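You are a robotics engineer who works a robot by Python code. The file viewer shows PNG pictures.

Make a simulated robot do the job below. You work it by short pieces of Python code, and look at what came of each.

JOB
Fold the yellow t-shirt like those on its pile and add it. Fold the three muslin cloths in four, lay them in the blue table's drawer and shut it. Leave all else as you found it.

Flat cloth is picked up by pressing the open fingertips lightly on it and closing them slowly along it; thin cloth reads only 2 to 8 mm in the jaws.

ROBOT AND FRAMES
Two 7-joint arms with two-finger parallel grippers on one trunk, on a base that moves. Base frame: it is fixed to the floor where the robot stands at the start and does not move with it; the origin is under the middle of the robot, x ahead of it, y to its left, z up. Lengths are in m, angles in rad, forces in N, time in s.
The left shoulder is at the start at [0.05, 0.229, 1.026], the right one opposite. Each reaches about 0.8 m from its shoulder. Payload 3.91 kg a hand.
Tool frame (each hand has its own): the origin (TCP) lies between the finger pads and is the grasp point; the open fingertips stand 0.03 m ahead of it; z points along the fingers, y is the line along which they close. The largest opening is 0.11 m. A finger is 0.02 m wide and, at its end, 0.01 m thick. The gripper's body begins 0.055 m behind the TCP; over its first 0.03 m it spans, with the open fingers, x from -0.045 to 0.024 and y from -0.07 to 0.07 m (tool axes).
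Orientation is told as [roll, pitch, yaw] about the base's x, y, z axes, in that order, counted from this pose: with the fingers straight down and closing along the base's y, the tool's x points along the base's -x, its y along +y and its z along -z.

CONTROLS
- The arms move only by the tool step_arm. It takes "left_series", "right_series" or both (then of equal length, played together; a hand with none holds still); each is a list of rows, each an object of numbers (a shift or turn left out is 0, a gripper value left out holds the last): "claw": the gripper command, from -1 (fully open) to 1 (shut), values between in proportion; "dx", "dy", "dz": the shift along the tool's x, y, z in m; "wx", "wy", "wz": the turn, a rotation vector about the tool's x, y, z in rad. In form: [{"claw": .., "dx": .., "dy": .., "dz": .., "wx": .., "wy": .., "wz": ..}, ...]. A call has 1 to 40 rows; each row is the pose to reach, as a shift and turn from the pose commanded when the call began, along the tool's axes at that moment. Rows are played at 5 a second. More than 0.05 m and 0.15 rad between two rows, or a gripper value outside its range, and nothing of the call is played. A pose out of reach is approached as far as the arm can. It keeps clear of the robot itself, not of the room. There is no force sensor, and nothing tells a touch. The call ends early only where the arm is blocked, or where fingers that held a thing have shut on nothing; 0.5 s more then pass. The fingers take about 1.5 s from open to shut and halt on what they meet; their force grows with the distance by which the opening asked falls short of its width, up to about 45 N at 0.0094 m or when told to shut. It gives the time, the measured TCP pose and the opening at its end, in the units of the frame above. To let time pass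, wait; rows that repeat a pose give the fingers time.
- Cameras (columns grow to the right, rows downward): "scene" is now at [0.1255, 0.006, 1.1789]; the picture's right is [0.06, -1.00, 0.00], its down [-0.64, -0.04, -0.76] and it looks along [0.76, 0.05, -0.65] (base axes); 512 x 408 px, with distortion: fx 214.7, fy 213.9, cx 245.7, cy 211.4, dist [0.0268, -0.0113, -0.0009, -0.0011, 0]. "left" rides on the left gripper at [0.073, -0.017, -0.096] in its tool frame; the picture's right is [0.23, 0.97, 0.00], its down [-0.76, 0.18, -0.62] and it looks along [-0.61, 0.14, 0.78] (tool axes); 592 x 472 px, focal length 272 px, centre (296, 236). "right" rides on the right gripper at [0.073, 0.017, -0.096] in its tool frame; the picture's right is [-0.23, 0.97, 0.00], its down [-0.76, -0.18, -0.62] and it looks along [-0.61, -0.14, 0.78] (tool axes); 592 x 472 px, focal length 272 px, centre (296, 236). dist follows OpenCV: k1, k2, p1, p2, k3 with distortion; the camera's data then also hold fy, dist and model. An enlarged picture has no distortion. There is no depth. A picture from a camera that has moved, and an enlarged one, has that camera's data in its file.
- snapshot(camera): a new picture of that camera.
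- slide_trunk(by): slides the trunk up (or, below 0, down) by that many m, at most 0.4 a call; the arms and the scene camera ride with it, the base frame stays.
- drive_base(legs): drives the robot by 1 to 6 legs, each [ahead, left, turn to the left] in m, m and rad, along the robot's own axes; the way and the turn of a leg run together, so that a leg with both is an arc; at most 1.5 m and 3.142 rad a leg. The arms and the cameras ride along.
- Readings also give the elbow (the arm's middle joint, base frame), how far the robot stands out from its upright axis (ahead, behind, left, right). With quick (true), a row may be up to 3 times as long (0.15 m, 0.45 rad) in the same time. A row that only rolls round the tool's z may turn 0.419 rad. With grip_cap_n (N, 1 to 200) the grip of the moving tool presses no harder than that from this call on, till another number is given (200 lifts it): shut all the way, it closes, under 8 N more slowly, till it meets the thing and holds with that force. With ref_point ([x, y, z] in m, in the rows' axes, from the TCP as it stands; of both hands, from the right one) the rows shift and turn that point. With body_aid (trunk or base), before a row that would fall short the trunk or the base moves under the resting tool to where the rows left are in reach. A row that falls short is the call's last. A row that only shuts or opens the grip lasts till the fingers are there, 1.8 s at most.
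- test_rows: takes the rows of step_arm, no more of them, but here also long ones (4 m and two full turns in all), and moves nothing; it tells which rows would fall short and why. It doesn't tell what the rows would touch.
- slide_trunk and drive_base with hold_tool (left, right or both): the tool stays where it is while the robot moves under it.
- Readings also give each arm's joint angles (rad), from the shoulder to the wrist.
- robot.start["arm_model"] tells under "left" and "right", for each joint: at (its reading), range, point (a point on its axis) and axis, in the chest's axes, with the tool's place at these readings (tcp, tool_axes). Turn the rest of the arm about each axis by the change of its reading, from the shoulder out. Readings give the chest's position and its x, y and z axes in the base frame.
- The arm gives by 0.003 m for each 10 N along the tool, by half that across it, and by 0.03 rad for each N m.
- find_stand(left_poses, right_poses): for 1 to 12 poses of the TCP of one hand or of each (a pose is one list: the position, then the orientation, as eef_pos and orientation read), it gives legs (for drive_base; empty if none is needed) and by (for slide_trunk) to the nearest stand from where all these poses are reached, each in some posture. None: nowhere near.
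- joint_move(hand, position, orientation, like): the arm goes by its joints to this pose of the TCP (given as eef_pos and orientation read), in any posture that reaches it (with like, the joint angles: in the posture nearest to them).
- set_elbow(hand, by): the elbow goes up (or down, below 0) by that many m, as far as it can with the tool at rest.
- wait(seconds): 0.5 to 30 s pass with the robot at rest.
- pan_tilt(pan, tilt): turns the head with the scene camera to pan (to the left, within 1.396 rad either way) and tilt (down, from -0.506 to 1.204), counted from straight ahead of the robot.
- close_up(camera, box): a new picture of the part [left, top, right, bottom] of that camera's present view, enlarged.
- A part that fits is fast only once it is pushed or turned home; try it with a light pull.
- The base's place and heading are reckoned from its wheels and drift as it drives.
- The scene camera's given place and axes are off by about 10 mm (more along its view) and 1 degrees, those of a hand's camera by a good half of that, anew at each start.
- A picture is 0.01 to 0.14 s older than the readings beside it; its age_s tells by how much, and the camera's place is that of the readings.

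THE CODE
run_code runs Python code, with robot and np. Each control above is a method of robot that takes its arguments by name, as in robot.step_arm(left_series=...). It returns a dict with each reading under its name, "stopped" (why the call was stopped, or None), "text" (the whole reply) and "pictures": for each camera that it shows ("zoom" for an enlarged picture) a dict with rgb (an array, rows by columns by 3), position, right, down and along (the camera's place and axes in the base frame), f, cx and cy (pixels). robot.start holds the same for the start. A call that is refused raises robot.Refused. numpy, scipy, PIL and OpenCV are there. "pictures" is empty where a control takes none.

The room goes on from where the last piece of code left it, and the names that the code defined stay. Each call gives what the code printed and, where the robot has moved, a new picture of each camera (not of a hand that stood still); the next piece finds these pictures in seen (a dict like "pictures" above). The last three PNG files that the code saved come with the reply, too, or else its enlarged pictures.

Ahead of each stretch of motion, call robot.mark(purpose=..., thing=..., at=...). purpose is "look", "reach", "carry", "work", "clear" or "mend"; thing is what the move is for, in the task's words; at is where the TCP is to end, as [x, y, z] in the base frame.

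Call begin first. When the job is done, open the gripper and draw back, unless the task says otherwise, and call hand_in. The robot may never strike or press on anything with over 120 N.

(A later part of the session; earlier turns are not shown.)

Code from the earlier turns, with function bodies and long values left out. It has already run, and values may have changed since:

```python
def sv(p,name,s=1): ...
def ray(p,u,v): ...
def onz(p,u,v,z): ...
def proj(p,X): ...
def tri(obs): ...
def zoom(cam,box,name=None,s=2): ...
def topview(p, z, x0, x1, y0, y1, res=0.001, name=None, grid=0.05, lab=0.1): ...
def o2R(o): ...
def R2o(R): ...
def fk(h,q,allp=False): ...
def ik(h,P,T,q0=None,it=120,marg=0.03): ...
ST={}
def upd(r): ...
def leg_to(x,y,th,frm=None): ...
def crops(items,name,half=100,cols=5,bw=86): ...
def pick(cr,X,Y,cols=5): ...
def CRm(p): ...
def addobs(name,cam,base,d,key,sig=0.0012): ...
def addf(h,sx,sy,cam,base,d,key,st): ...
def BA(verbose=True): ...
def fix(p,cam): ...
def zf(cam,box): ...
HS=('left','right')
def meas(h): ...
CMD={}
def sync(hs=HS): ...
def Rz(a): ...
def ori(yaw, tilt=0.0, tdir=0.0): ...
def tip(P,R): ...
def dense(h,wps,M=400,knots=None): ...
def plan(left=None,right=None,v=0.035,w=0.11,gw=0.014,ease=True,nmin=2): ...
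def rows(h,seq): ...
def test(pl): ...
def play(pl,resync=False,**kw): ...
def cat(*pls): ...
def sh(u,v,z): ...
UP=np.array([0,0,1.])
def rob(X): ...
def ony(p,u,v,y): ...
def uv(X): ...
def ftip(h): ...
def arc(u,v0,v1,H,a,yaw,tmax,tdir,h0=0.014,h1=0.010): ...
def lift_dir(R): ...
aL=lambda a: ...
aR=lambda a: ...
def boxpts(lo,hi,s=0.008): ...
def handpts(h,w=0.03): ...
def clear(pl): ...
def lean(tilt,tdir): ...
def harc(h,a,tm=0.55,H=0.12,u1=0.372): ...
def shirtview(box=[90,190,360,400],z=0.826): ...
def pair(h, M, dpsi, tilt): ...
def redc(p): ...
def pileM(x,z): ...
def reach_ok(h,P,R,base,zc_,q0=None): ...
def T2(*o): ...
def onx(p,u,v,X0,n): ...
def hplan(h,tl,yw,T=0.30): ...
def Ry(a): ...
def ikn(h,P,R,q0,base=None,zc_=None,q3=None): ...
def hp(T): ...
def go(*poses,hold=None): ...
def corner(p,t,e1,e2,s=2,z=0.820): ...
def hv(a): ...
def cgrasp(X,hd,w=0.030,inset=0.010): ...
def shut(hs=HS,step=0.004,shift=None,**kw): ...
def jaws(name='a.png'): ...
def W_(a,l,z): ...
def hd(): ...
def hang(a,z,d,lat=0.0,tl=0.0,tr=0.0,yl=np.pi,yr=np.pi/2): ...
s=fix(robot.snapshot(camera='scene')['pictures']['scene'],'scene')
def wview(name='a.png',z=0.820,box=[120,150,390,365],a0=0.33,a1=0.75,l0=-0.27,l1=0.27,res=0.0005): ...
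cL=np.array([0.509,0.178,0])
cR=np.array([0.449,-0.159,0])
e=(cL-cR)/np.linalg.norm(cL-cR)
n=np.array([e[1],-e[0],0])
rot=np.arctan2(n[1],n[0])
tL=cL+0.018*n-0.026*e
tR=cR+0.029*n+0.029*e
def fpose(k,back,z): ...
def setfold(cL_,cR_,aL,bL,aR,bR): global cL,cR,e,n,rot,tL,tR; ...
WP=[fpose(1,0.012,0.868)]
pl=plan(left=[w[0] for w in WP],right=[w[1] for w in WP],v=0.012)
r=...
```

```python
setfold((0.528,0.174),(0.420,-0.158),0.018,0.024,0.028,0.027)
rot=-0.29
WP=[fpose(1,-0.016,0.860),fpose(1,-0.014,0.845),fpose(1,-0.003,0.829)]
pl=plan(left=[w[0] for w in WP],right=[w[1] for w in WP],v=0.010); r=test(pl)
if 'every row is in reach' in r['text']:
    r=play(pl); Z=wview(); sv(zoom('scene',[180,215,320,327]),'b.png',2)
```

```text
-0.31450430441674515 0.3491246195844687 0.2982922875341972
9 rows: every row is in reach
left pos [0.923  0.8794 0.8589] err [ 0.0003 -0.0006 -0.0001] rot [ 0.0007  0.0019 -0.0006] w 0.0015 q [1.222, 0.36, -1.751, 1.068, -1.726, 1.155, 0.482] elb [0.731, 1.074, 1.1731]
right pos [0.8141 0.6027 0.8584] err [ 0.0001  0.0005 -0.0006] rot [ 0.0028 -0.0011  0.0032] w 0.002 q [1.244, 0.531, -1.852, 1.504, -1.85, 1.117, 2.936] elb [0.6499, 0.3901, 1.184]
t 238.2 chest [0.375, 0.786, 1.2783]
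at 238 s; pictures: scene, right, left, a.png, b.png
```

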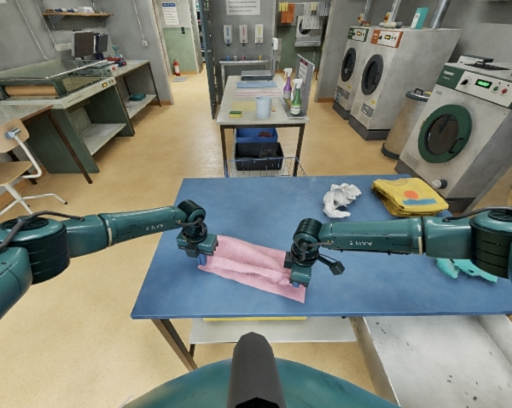

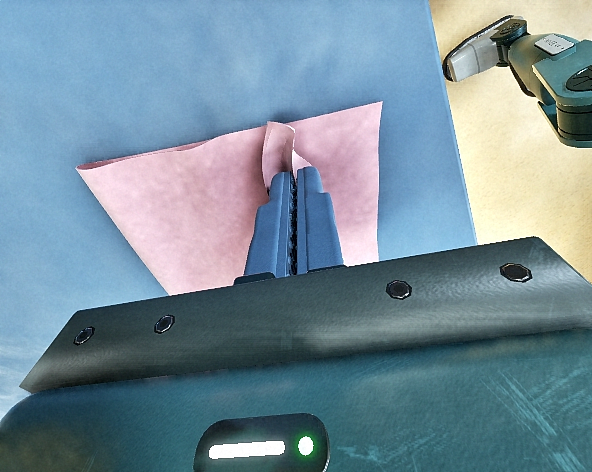

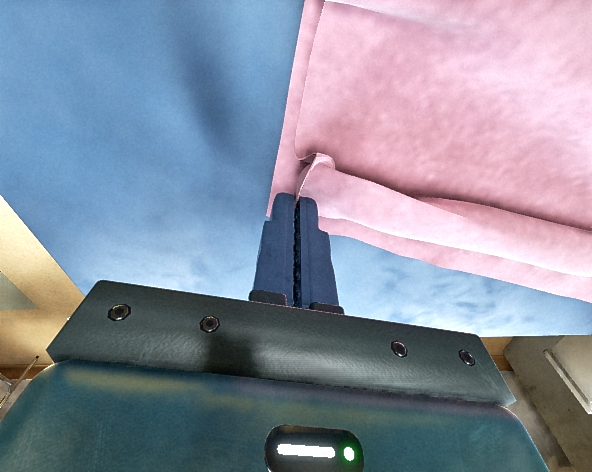

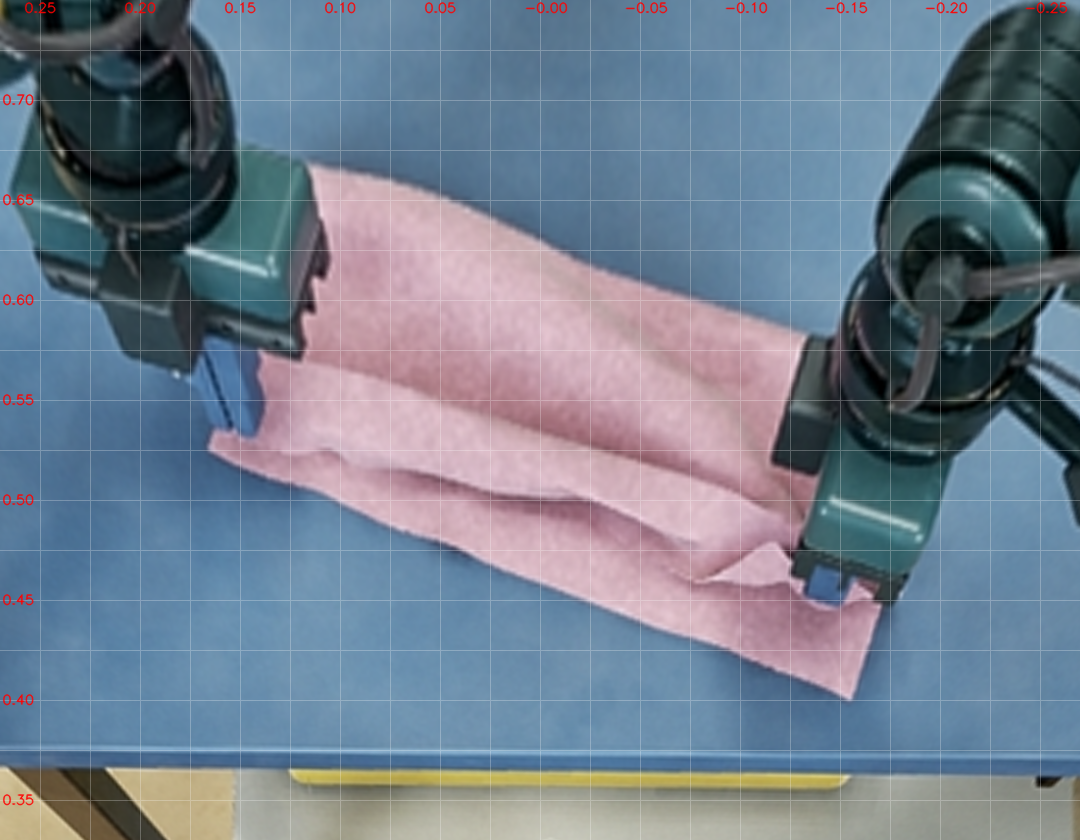

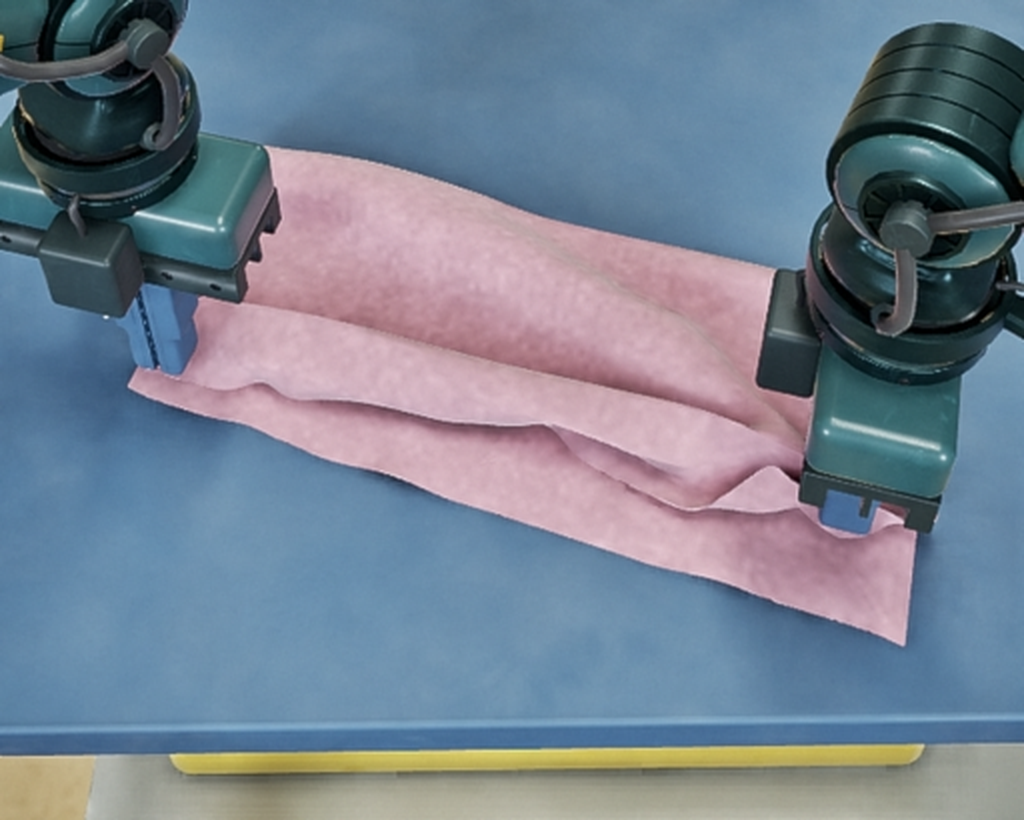

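```python
R_=fix(seen['right'],'right'); L=fix(seen['left'],'left')
a=rob(onz(R_,382,101,0.82)); b=rob(onz(R_,77,168,0.823)); print(a,b,np.linalg.norm(a-b))
print(rob(ftip('right')),rob(ftip('left')))
print([rob(onz(L,*q,0.82)) for q in [(268,220),(305,0)]])
```

```text
[ 0.4    -0.1544  0.82  ] [ 0.5497 -0.2042  0.823 ] 0.15781952080995687
[ 0.4521 -0.1401  0.829 ] [0.5348 0.1465 0.829 ]
[array([0.521 , 0.1643, 0.82  ]), array([0.6248, 0.1373, 0.82  ])]
at 238 s; pictures: none, as the robot has not moved
```

```python
setfold((0.523,0.165),(0.400,-0.155),0.018,0.024,0.028,0.027); rot=-0.27
def fp(d,z):
    # d: distance of the exits from the free edge, as if they lay 0.023 from the held edge
    return fpose(1,d-0.023,z)
WP=[fp(0.04,0.872),fp(0.09,0.925),fp(0.15,0.957),fp(0.19,0.957)]
pl=plan(left=[w[0] for w in WP],right=[w[1] for w in WP],v=0.016); r=test(pl)
robot.mark(purpose='mend',thing='pink muslin cloth: lay the top layer anew',at=list(map(float,fp(0.023,0.828)[0][0])))
if 'every row is in reach' in r['text']:
    r=play(pl); Z=wview(); sv(zoom('scene',[170,195,330,323]),'b.png',2)
```

```text
-0.36696440973751127 0.3428250282578564 0.29199631353443256
16 rows: left hand would fall short: row 12, 13, 14, 15, 16 (row 12: the arm is stretched; short by 0.006 m and 0.0 rad; no clear posture reaches the last pose from here; it does with the base 0.1 m ahead and 0.0 to the left and the trunk moved by -0.15; with body_aid the robot looks for a place from which the rows are in reach)
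at 238 s; pictures: scene
```

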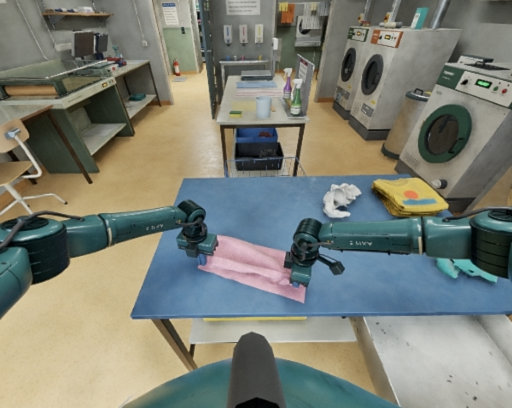

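```python
cLw=W_(*cL[:2],0); cRw=W_(*cR[:2],0); mid=(cLw+cRw)/2; th=hd()-0.33
c=mid-0.365*hv(th)+0.02*hv(th+np.pi/2); print(c,rob(c))
r=go((c[0],c[1],th),hold='both')
Z=wview(box=[110,170,380,385],a0=0.30,a1=0.65); print(rob(cLw),rob(cRw))
```

```text
[0.5119 0.9135 0.    ] [0.1227 0.1422 0.    ]
None [0.5116, 0.918, -0.439] t 242.6
[0.3709 0.1537 0.    ] [ 0.3641 -0.1891  0.    ]
at 243 s; pictures: scene, right, left, b.png, a.png
```

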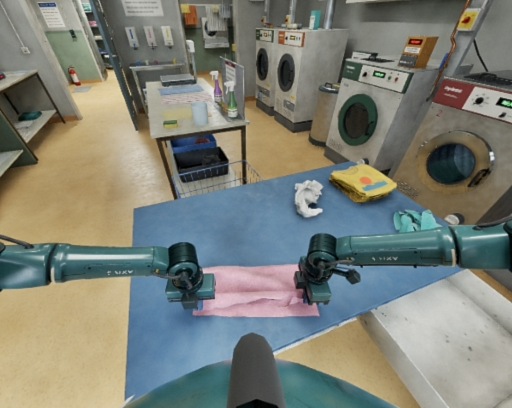

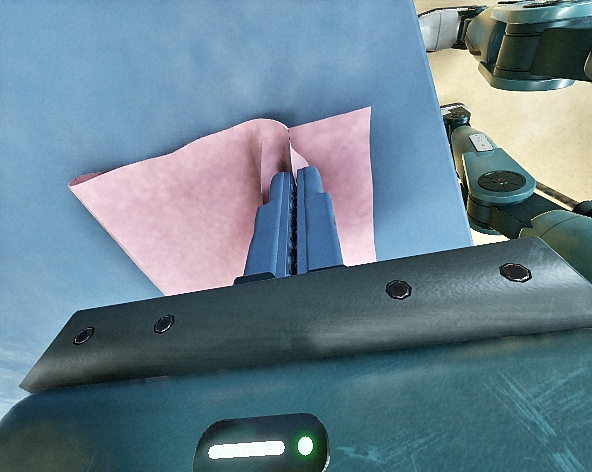

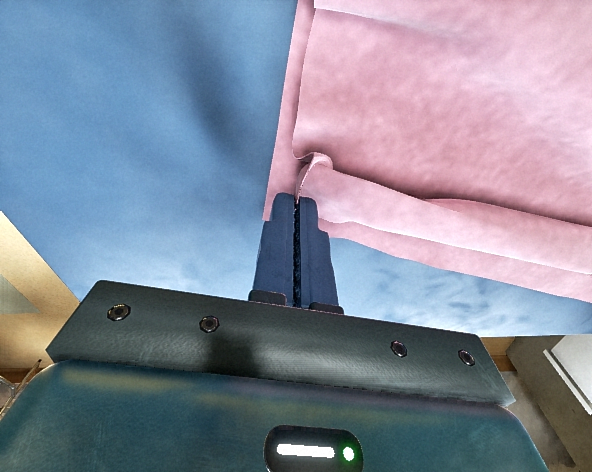

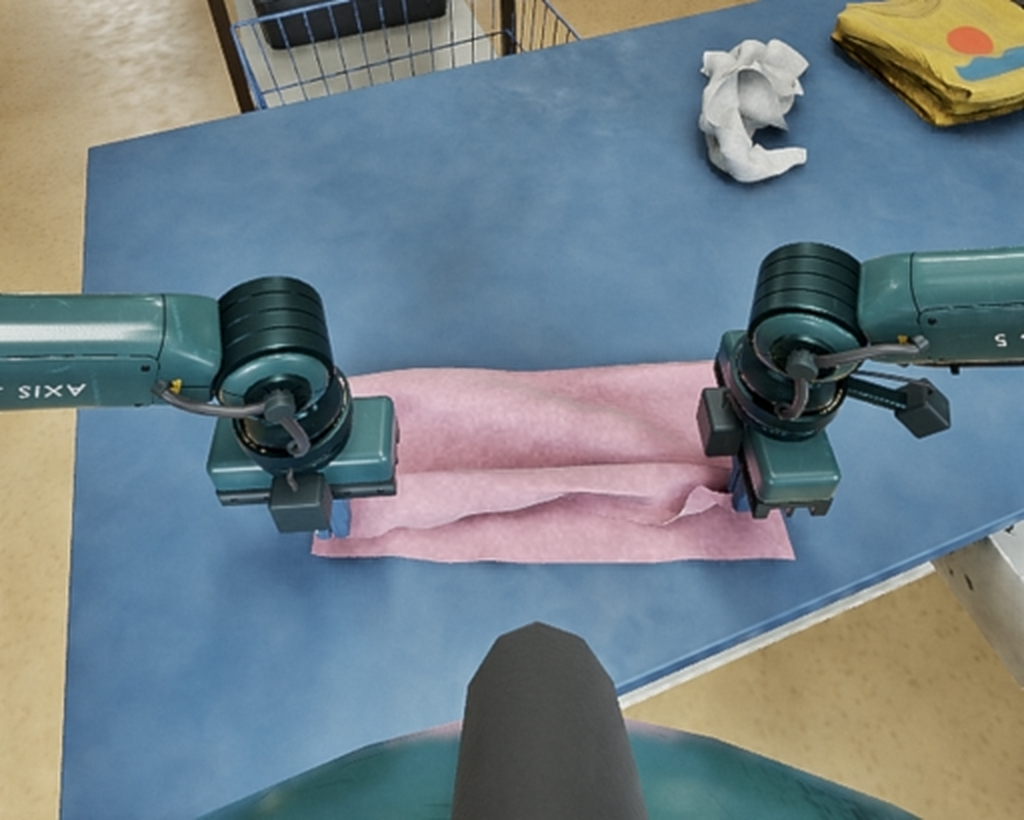

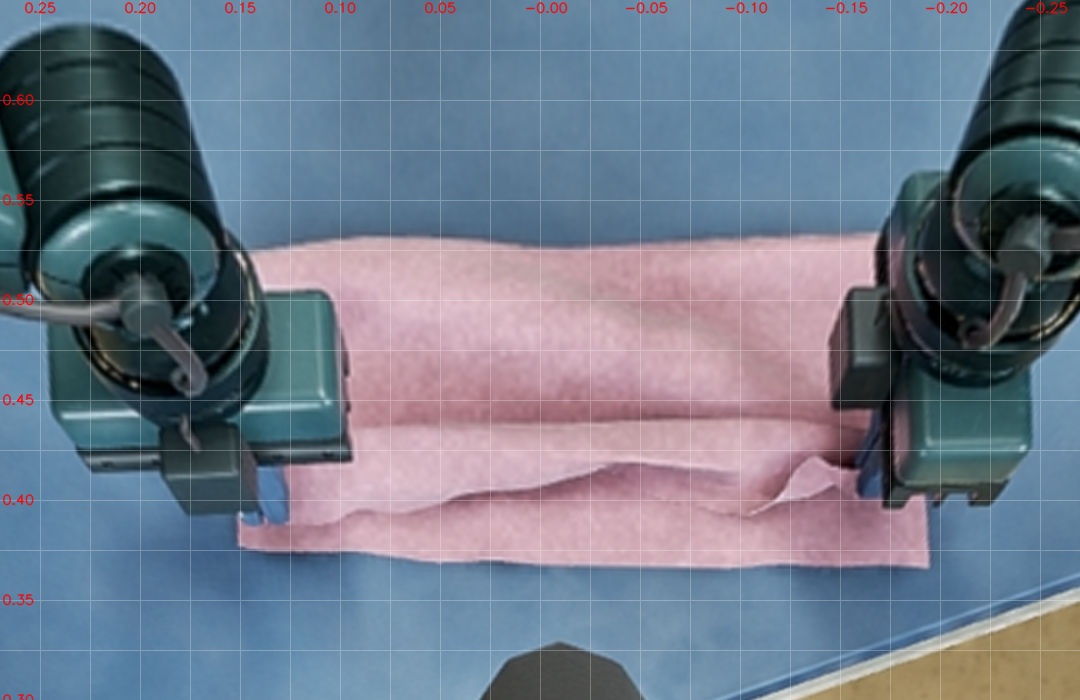

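```python
setfold((0.376,0.151),(0.366,-0.194),0.018,0.023,0.028,0.026); rot=0.0
WP=[fp(0.04,0.872),fp(0.09,0.925),fp(0.15,0.957),fp(0.195,0.955)]
pl=plan(left=[w[0] for w in WP],right=[w[1] for w in WP],v=0.016); r=test(pl)
WB=dict(box=[130,185,380,385],a0=0.30,a1=0.65)
if 'every row is in reach' in r['text']:
    r=play(pl); Z=wview(**WB)
```

```text
-0.02897739385156136 0.3451448971084463 0.29631368527857815
17 rows: every row is in reach
left pos [1.0746 0.7886 0.9852] err [-0.0007 -0.      0.0002] rot [-0.0017 -0.0036 -0.0006] w 0.0015 q [1.41, 0.365, -1.632, 1.147, -1.663, 1.4, 0.794] elb [0.9569, 1.0609, 1.2282]
right pos [0.9502 0.52   0.9848] err [-0.0005  0.0002 -0.0002] rot [-0.0041  0.003   0.0012] w 0.002 q [1.461, 0.464, -1.724, 1.18, -1.588, 1.349, 2.297] elb [0.6651, 0.457, 1.2419]
t 246.4 chest [0.5111, 0.9158, 1.2766]
at 247 s; pictures: scene, right, left, b.png, a.png
```

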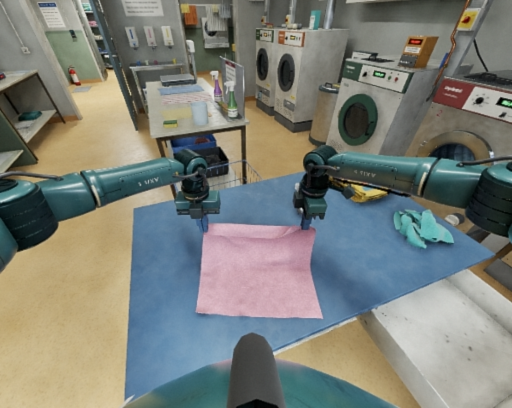

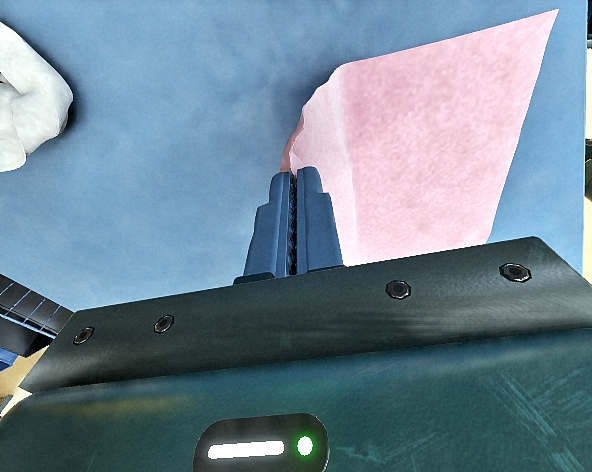

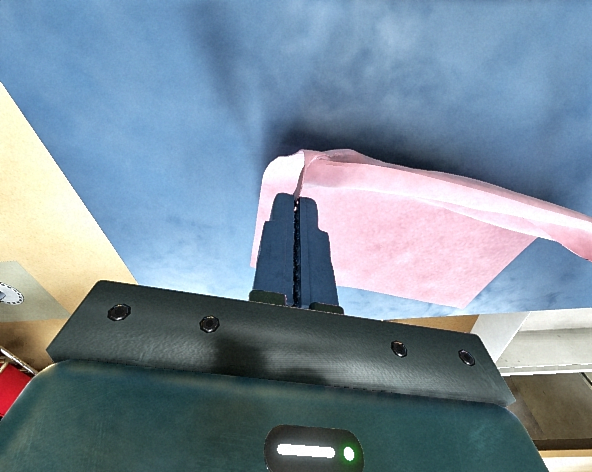

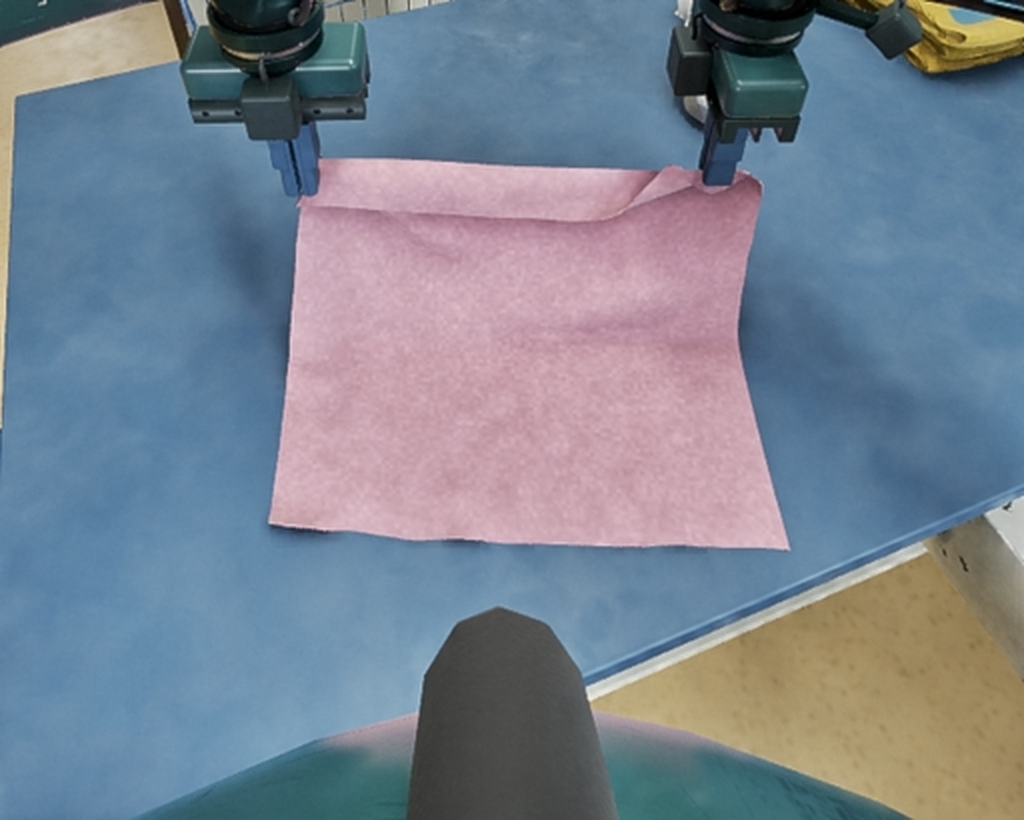

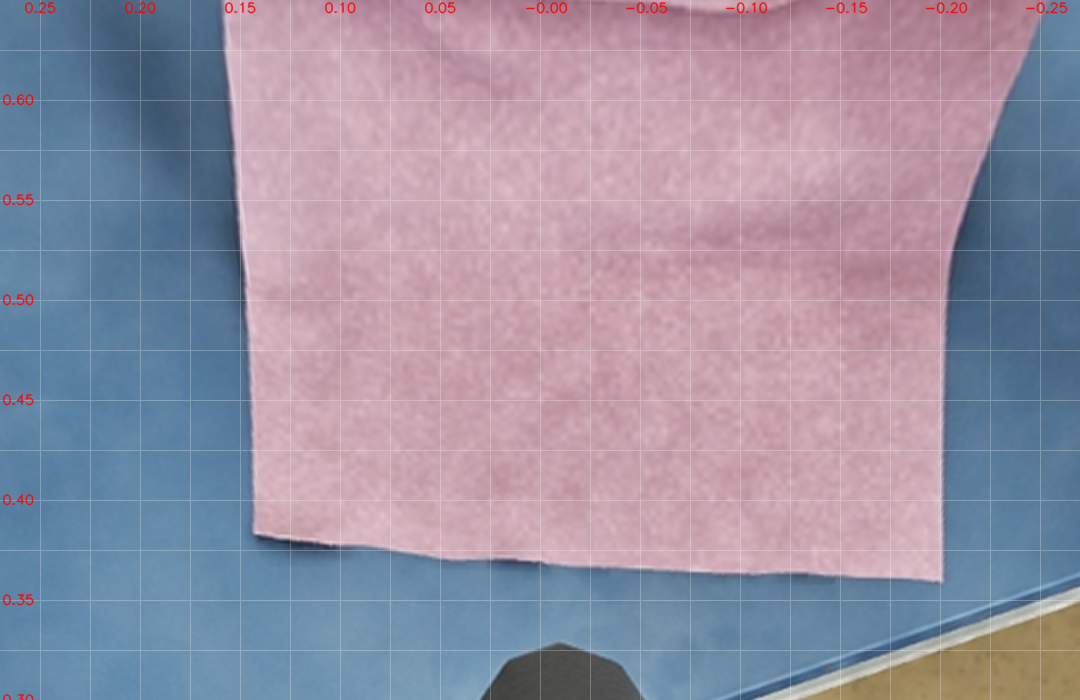

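```python
setfold((0.380,0.143),(0.359,-0.202),0.018,0.023,0.028,0.026); rot=-0.04
WP=[fp(0.205,0.928),fp(0.16,0.932),fp(0.105,0.918)]
pl=plan(left=[w[0] for w in WP],right=[w[1] for w in WP],v=0.012); r=test(pl)
if 'every row is in reach' in r['text']:
    r=play(pl); Z=wview(**WB)
```

```text
-0.06079455587478898 0.34563853951780316 0.29680704696360444
13 rows: every row is in reach
left pos [0.9927 0.818  0.9482] err [-0.0003  0.0002  0.0002] rot [-0.0018  0.0009  0.0044] w 0.0015 q [1.358, 0.508, -1.714, 1.55, -1.756, 1.323, 1.042] elb [0.9579, 1.1061, 1.2151]
right pos [0.8593 0.5531 0.9483] err [-0.0003  0.0004  0.0003] rot [-0.0027 -0.0009  0.0042] w 0.002 q [1.422, 0.682, -1.808, 1.646, -1.721, 1.253, 2.611] elb [0.6081, 0.4178, 1.2351]
t 249.8 chest [0.5109, 0.916, 1.277]
at 250 s; pictures: scene, right, left, b.png, a.png
```

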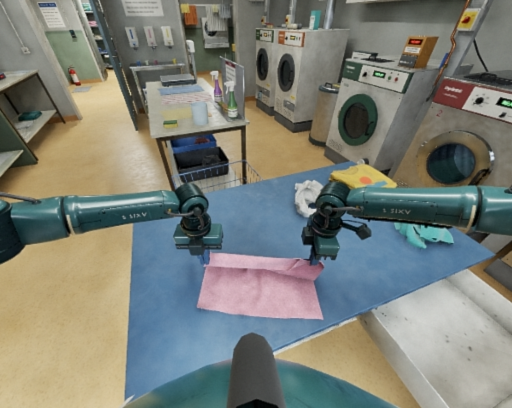

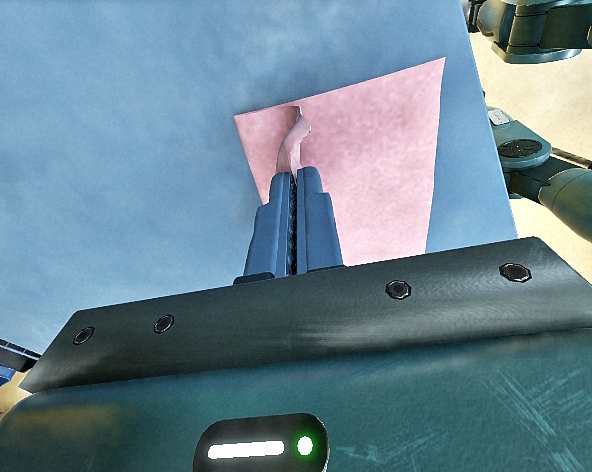

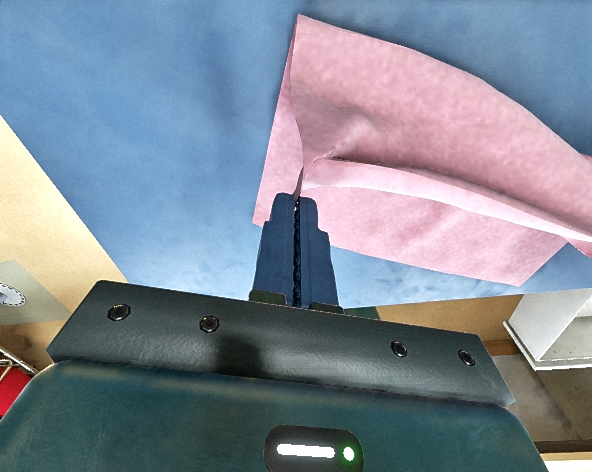

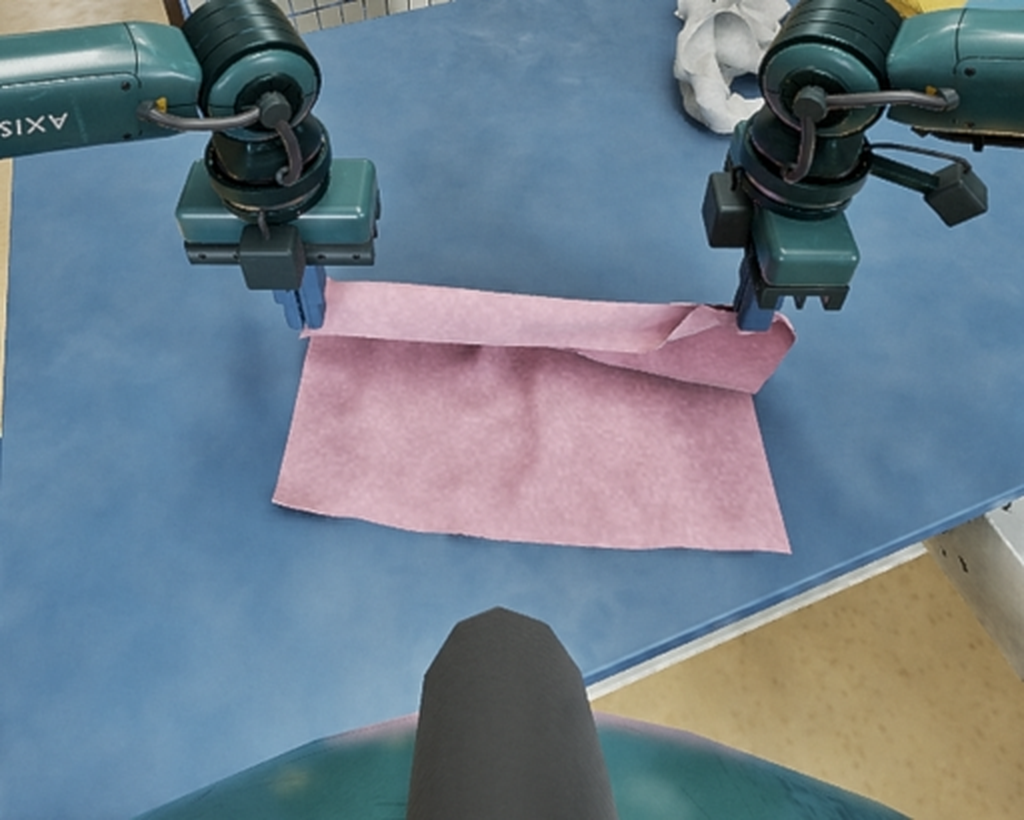

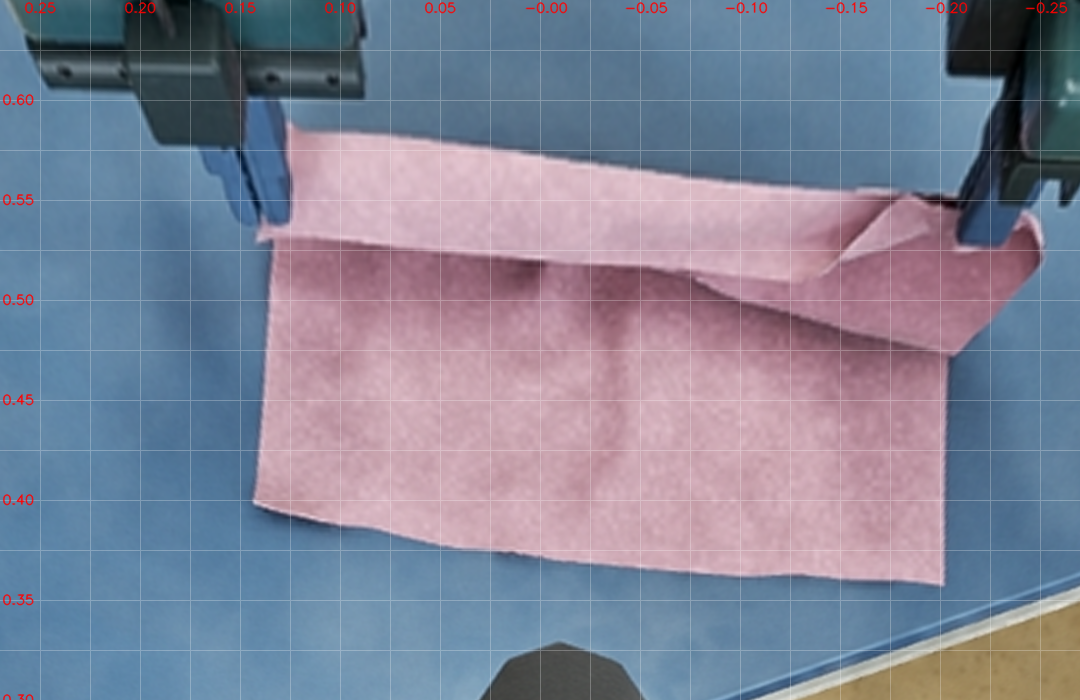

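```python
R_=fix(seen['right'],'right'); L=fix(seen['left'],'left')
a=rob(onz(R_,445,58,0.82)); b=rob(onz(R_,234,117,0.823)); print(a,b,np.linalg.norm(a-b))
a=rob(onz(L,252,222,0.823)); b=rob(onz(L,298,14,0.823)); print(a,b,np.linalg.norm(a-b))
print(rob(tri([(L,252,222),(Z,273/2,501/2)])[0]),[rob(onz(L,*q,0.825)) for q in [(400,48),(470,75),(540,122)]])
print(rob(ftip('right')),rob(ftip('left')))
```

```text
[ 0.3588 -0.2014  0.82  ] [ 0.5162 -0.2054  0.823 ] 0.15744780011446755
[0.3913 0.1421 0.823 ] [0.5629 0.1291 0.823 ] 0.17208622027619336
[0.3948 0.1411 0.8274] [array([0.559 , 0.0576, 0.825 ]), array([0.554 , 0.0015, 0.825 ]), array([ 0.5358, -0.0719,  0.825 ])]
[ 0.4704 -0.1827  0.918 ] [0.4784 0.114  0.918 ]
at 250 s; pictures: none, as the robot has not moved
```

```python
def two(l,r_,rt,tl=0.,tr=0.):
    Rl=ori(hd()+np.pi+rt,tl,hd()+rt); Rr=ori(hd()+np.pi/2+rt,tr,hd()+rt)
    return (tip(W_(*l),Rl),Rl),(tip(W_(*r_),Rr),Rr)
WP=[two((0.442,0.116,0.890),(0.398,-0.177,0.894),-0.06),two((0.420,0.117,0.852),(0.372,-0.175,0.855),-0.08),two((0.415,0.117,0.828),(0.366,-0.174,0.828),-0.08)]
pl=plan(left=[w[0] for w in WP],right=[w[1] for w in WP],v=0.012); r=test(pl)
if 'every row is in reach' in r['text']:
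    r=play(pl); Z=wview(**WB)
```

```text
15 rows: every row is in reach
left pos [0.9368 0.8476 0.8576] err [-0.0001  0.0001 -0.0004] rot [0.     0.     0.0024] w 0.0015 q [1.187, 0.538, -1.812, 1.642, -1.958, 1.178, 1.147] elb [0.9441, 1.1219, 1.1699]
right pos [0.7684 0.6051 0.8582] err [-0.0004  0.0002  0.0002] rot [ 0.0017 -0.001   0.0042] w 0.002 q [1.225, 0.735, -1.927, 1.873, -2.033, 1.11, 2.943] elb [0.5811, 0.416, 1.1889]
t 253.3 chest [0.5109, 0.916, 1.2775]
at 253 s; pictures: scene, right, left, b.png, a.png
```

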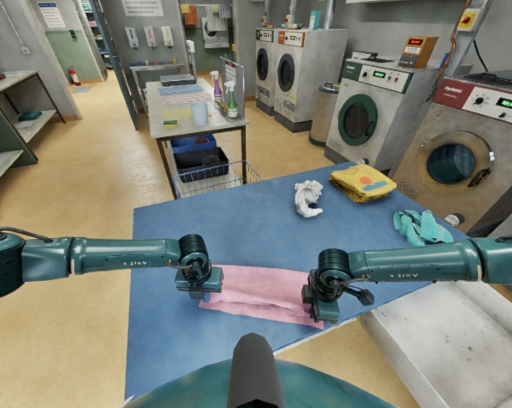

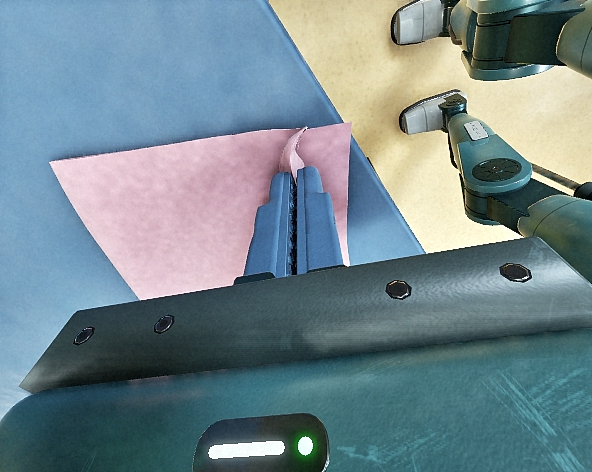

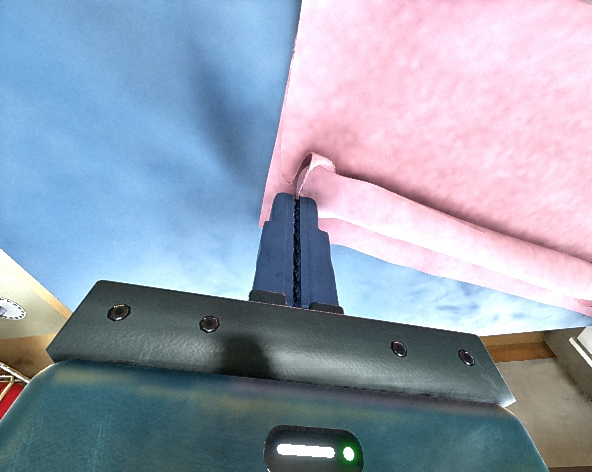

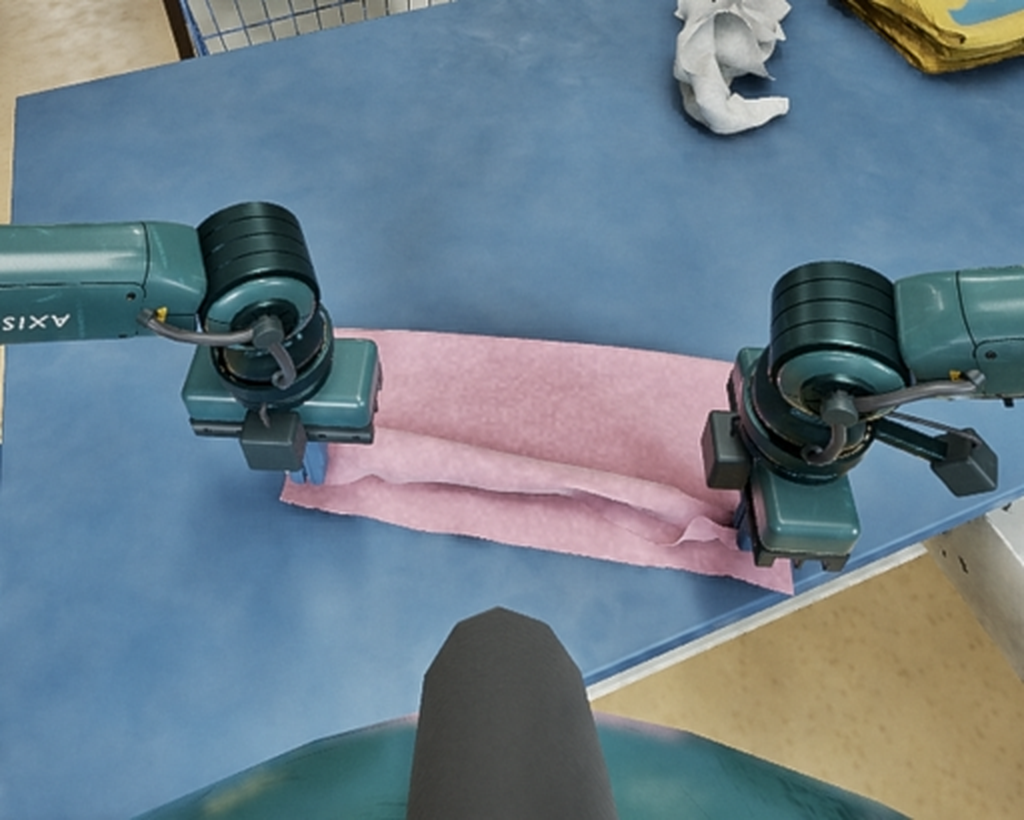

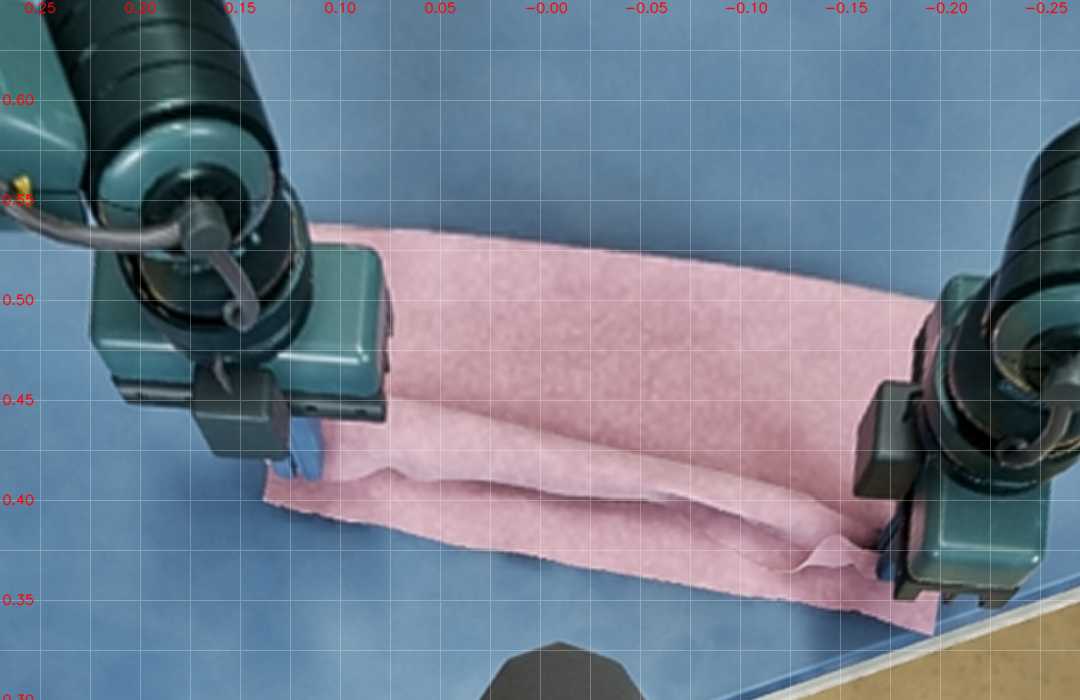

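```python
R_=fix(seen['right'],'right')
a=rob(onz(R_,351,123,0.82)); b=rob(onz(R_,50,162,0.823)); print(a,b,np.linalg.norm(a-b))
WP=[two((0.44,0.113,0.875),(0.385,-0.172,0.86),-0.1,tl=-0.25),two((0.52,0.105,0.945),(0.44,-0.176,0.915),-0.14,tl=-0.6),two((0.565,0.10,0.952),(0.485,-0.183,0.935),-0.16,tl=-0.5)]
pl=plan(left=[w[0] for w in WP],right=[w[1] for w in WP],v=0.014); r=test(pl)
```

```text
[ 0.3327 -0.1943  0.82  ] [ 0.4845 -0.2238  0.823 ] 0.15464363030026745
18 rows: left hand would fall short: row 13, 14, 15, 16, 17, 18 (row 13: the arm is stretched; short by 0.006 m and 0.017 rad; no clear posture reaches the last pose from here; it does with the base 0.1 m ahead and 0.0 to the left; it does with the tool turned by [-0.297, -0.436, 0.0] rad about the base axes; with body_aid the robot looks for a place from which the rows are in reach)
at 253 s; pictures: scene
```

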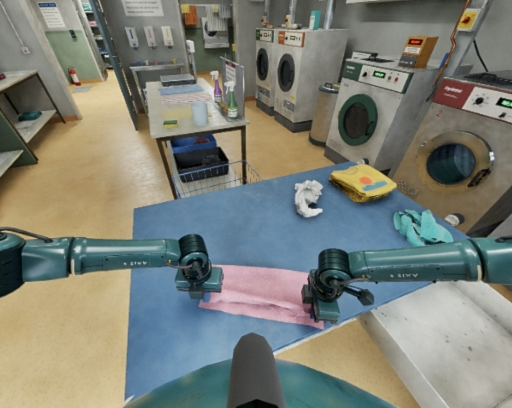

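```python
wp={}
for h in HS:
    P,R=CMD[h]; wp[h]=[(P+0.002*UP,R,0.028),(P+0.03*UP,R,0.030),(P+0.055*UP-0.02*hv(hd()),R,0.030)]
pl=plan(**wp,v=0.014,gw=0.008); r=test(pl)
if 'every row is in reach' in r['text']:
    r=play(pl); Z=wview(**WB)
```

```text
10 rows: every row is in reach
left pos [0.9183 0.8562 0.913 ] err [-0.0005  0.0002  0.    ] rot [-0.001  -0.0017  0.0024] w 0.031 q [1.288, 0.606, -1.799, 1.841, -1.915, 1.269, 1.237] elb [0.9521, 1.1389, 1.198]
right pos [0.7503 0.6127 0.9127] err [-0.0004 -0.0007 -0.0003] rot [ 0.0017 -0.001   0.0022] w 0.0285 q [1.326, 0.813, -1.908, 2.065, -1.986, 1.21, 3.005] elb [0.5672, 0.4022, 1.2162]
t 261.4 chest [0.5109, 0.916, 1.2769]
at 261 s; pictures: scene, right, left, b.png, a.png
```

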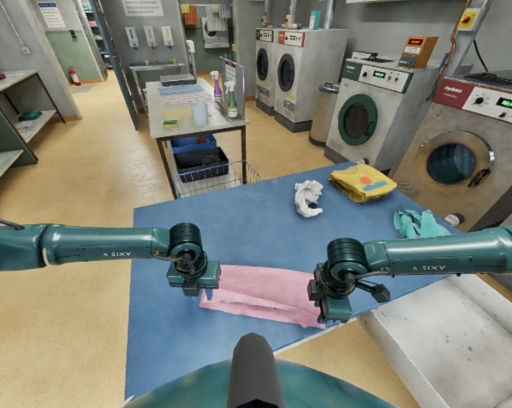

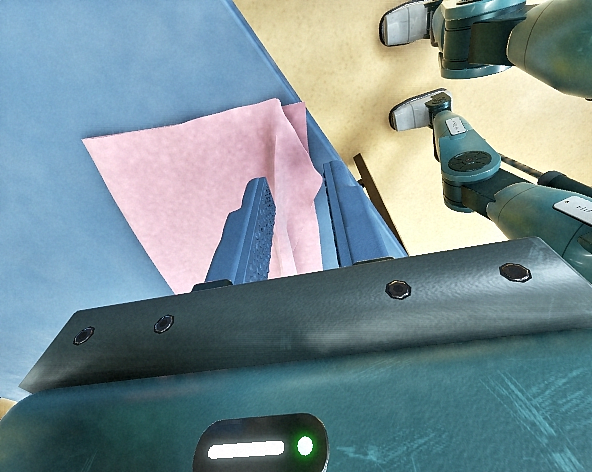

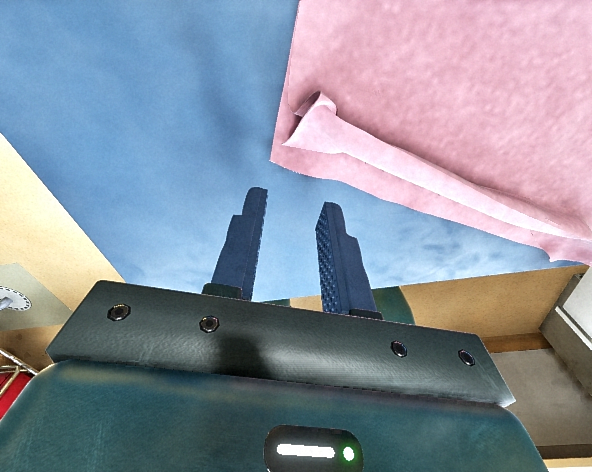

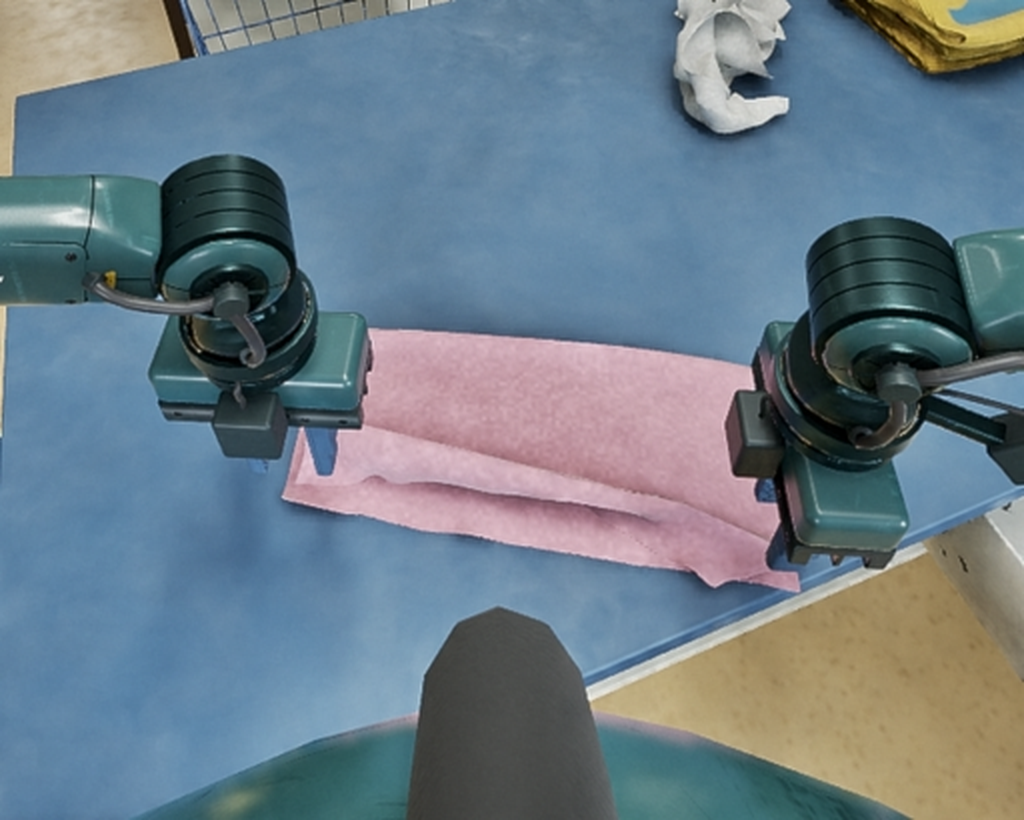

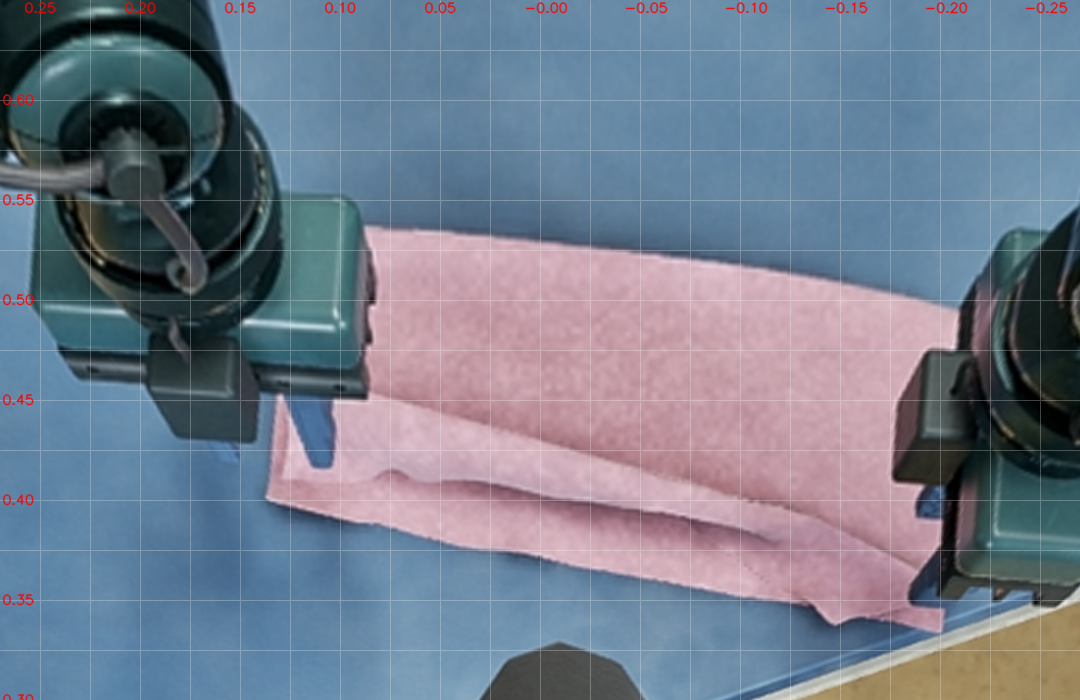

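```python
zl=zf('left',[250,70,410,198]); zr=zf('right',[210,80,390,224]); sv(np.hstack([zl['rgb'],zr['rgb']]),'a.png',1.2)
zs=zf('scene',[185,255,335,345]); sv(zs,'b.png',2.5)
```

```text
at 261 s; pictures: a.png, b.png
```

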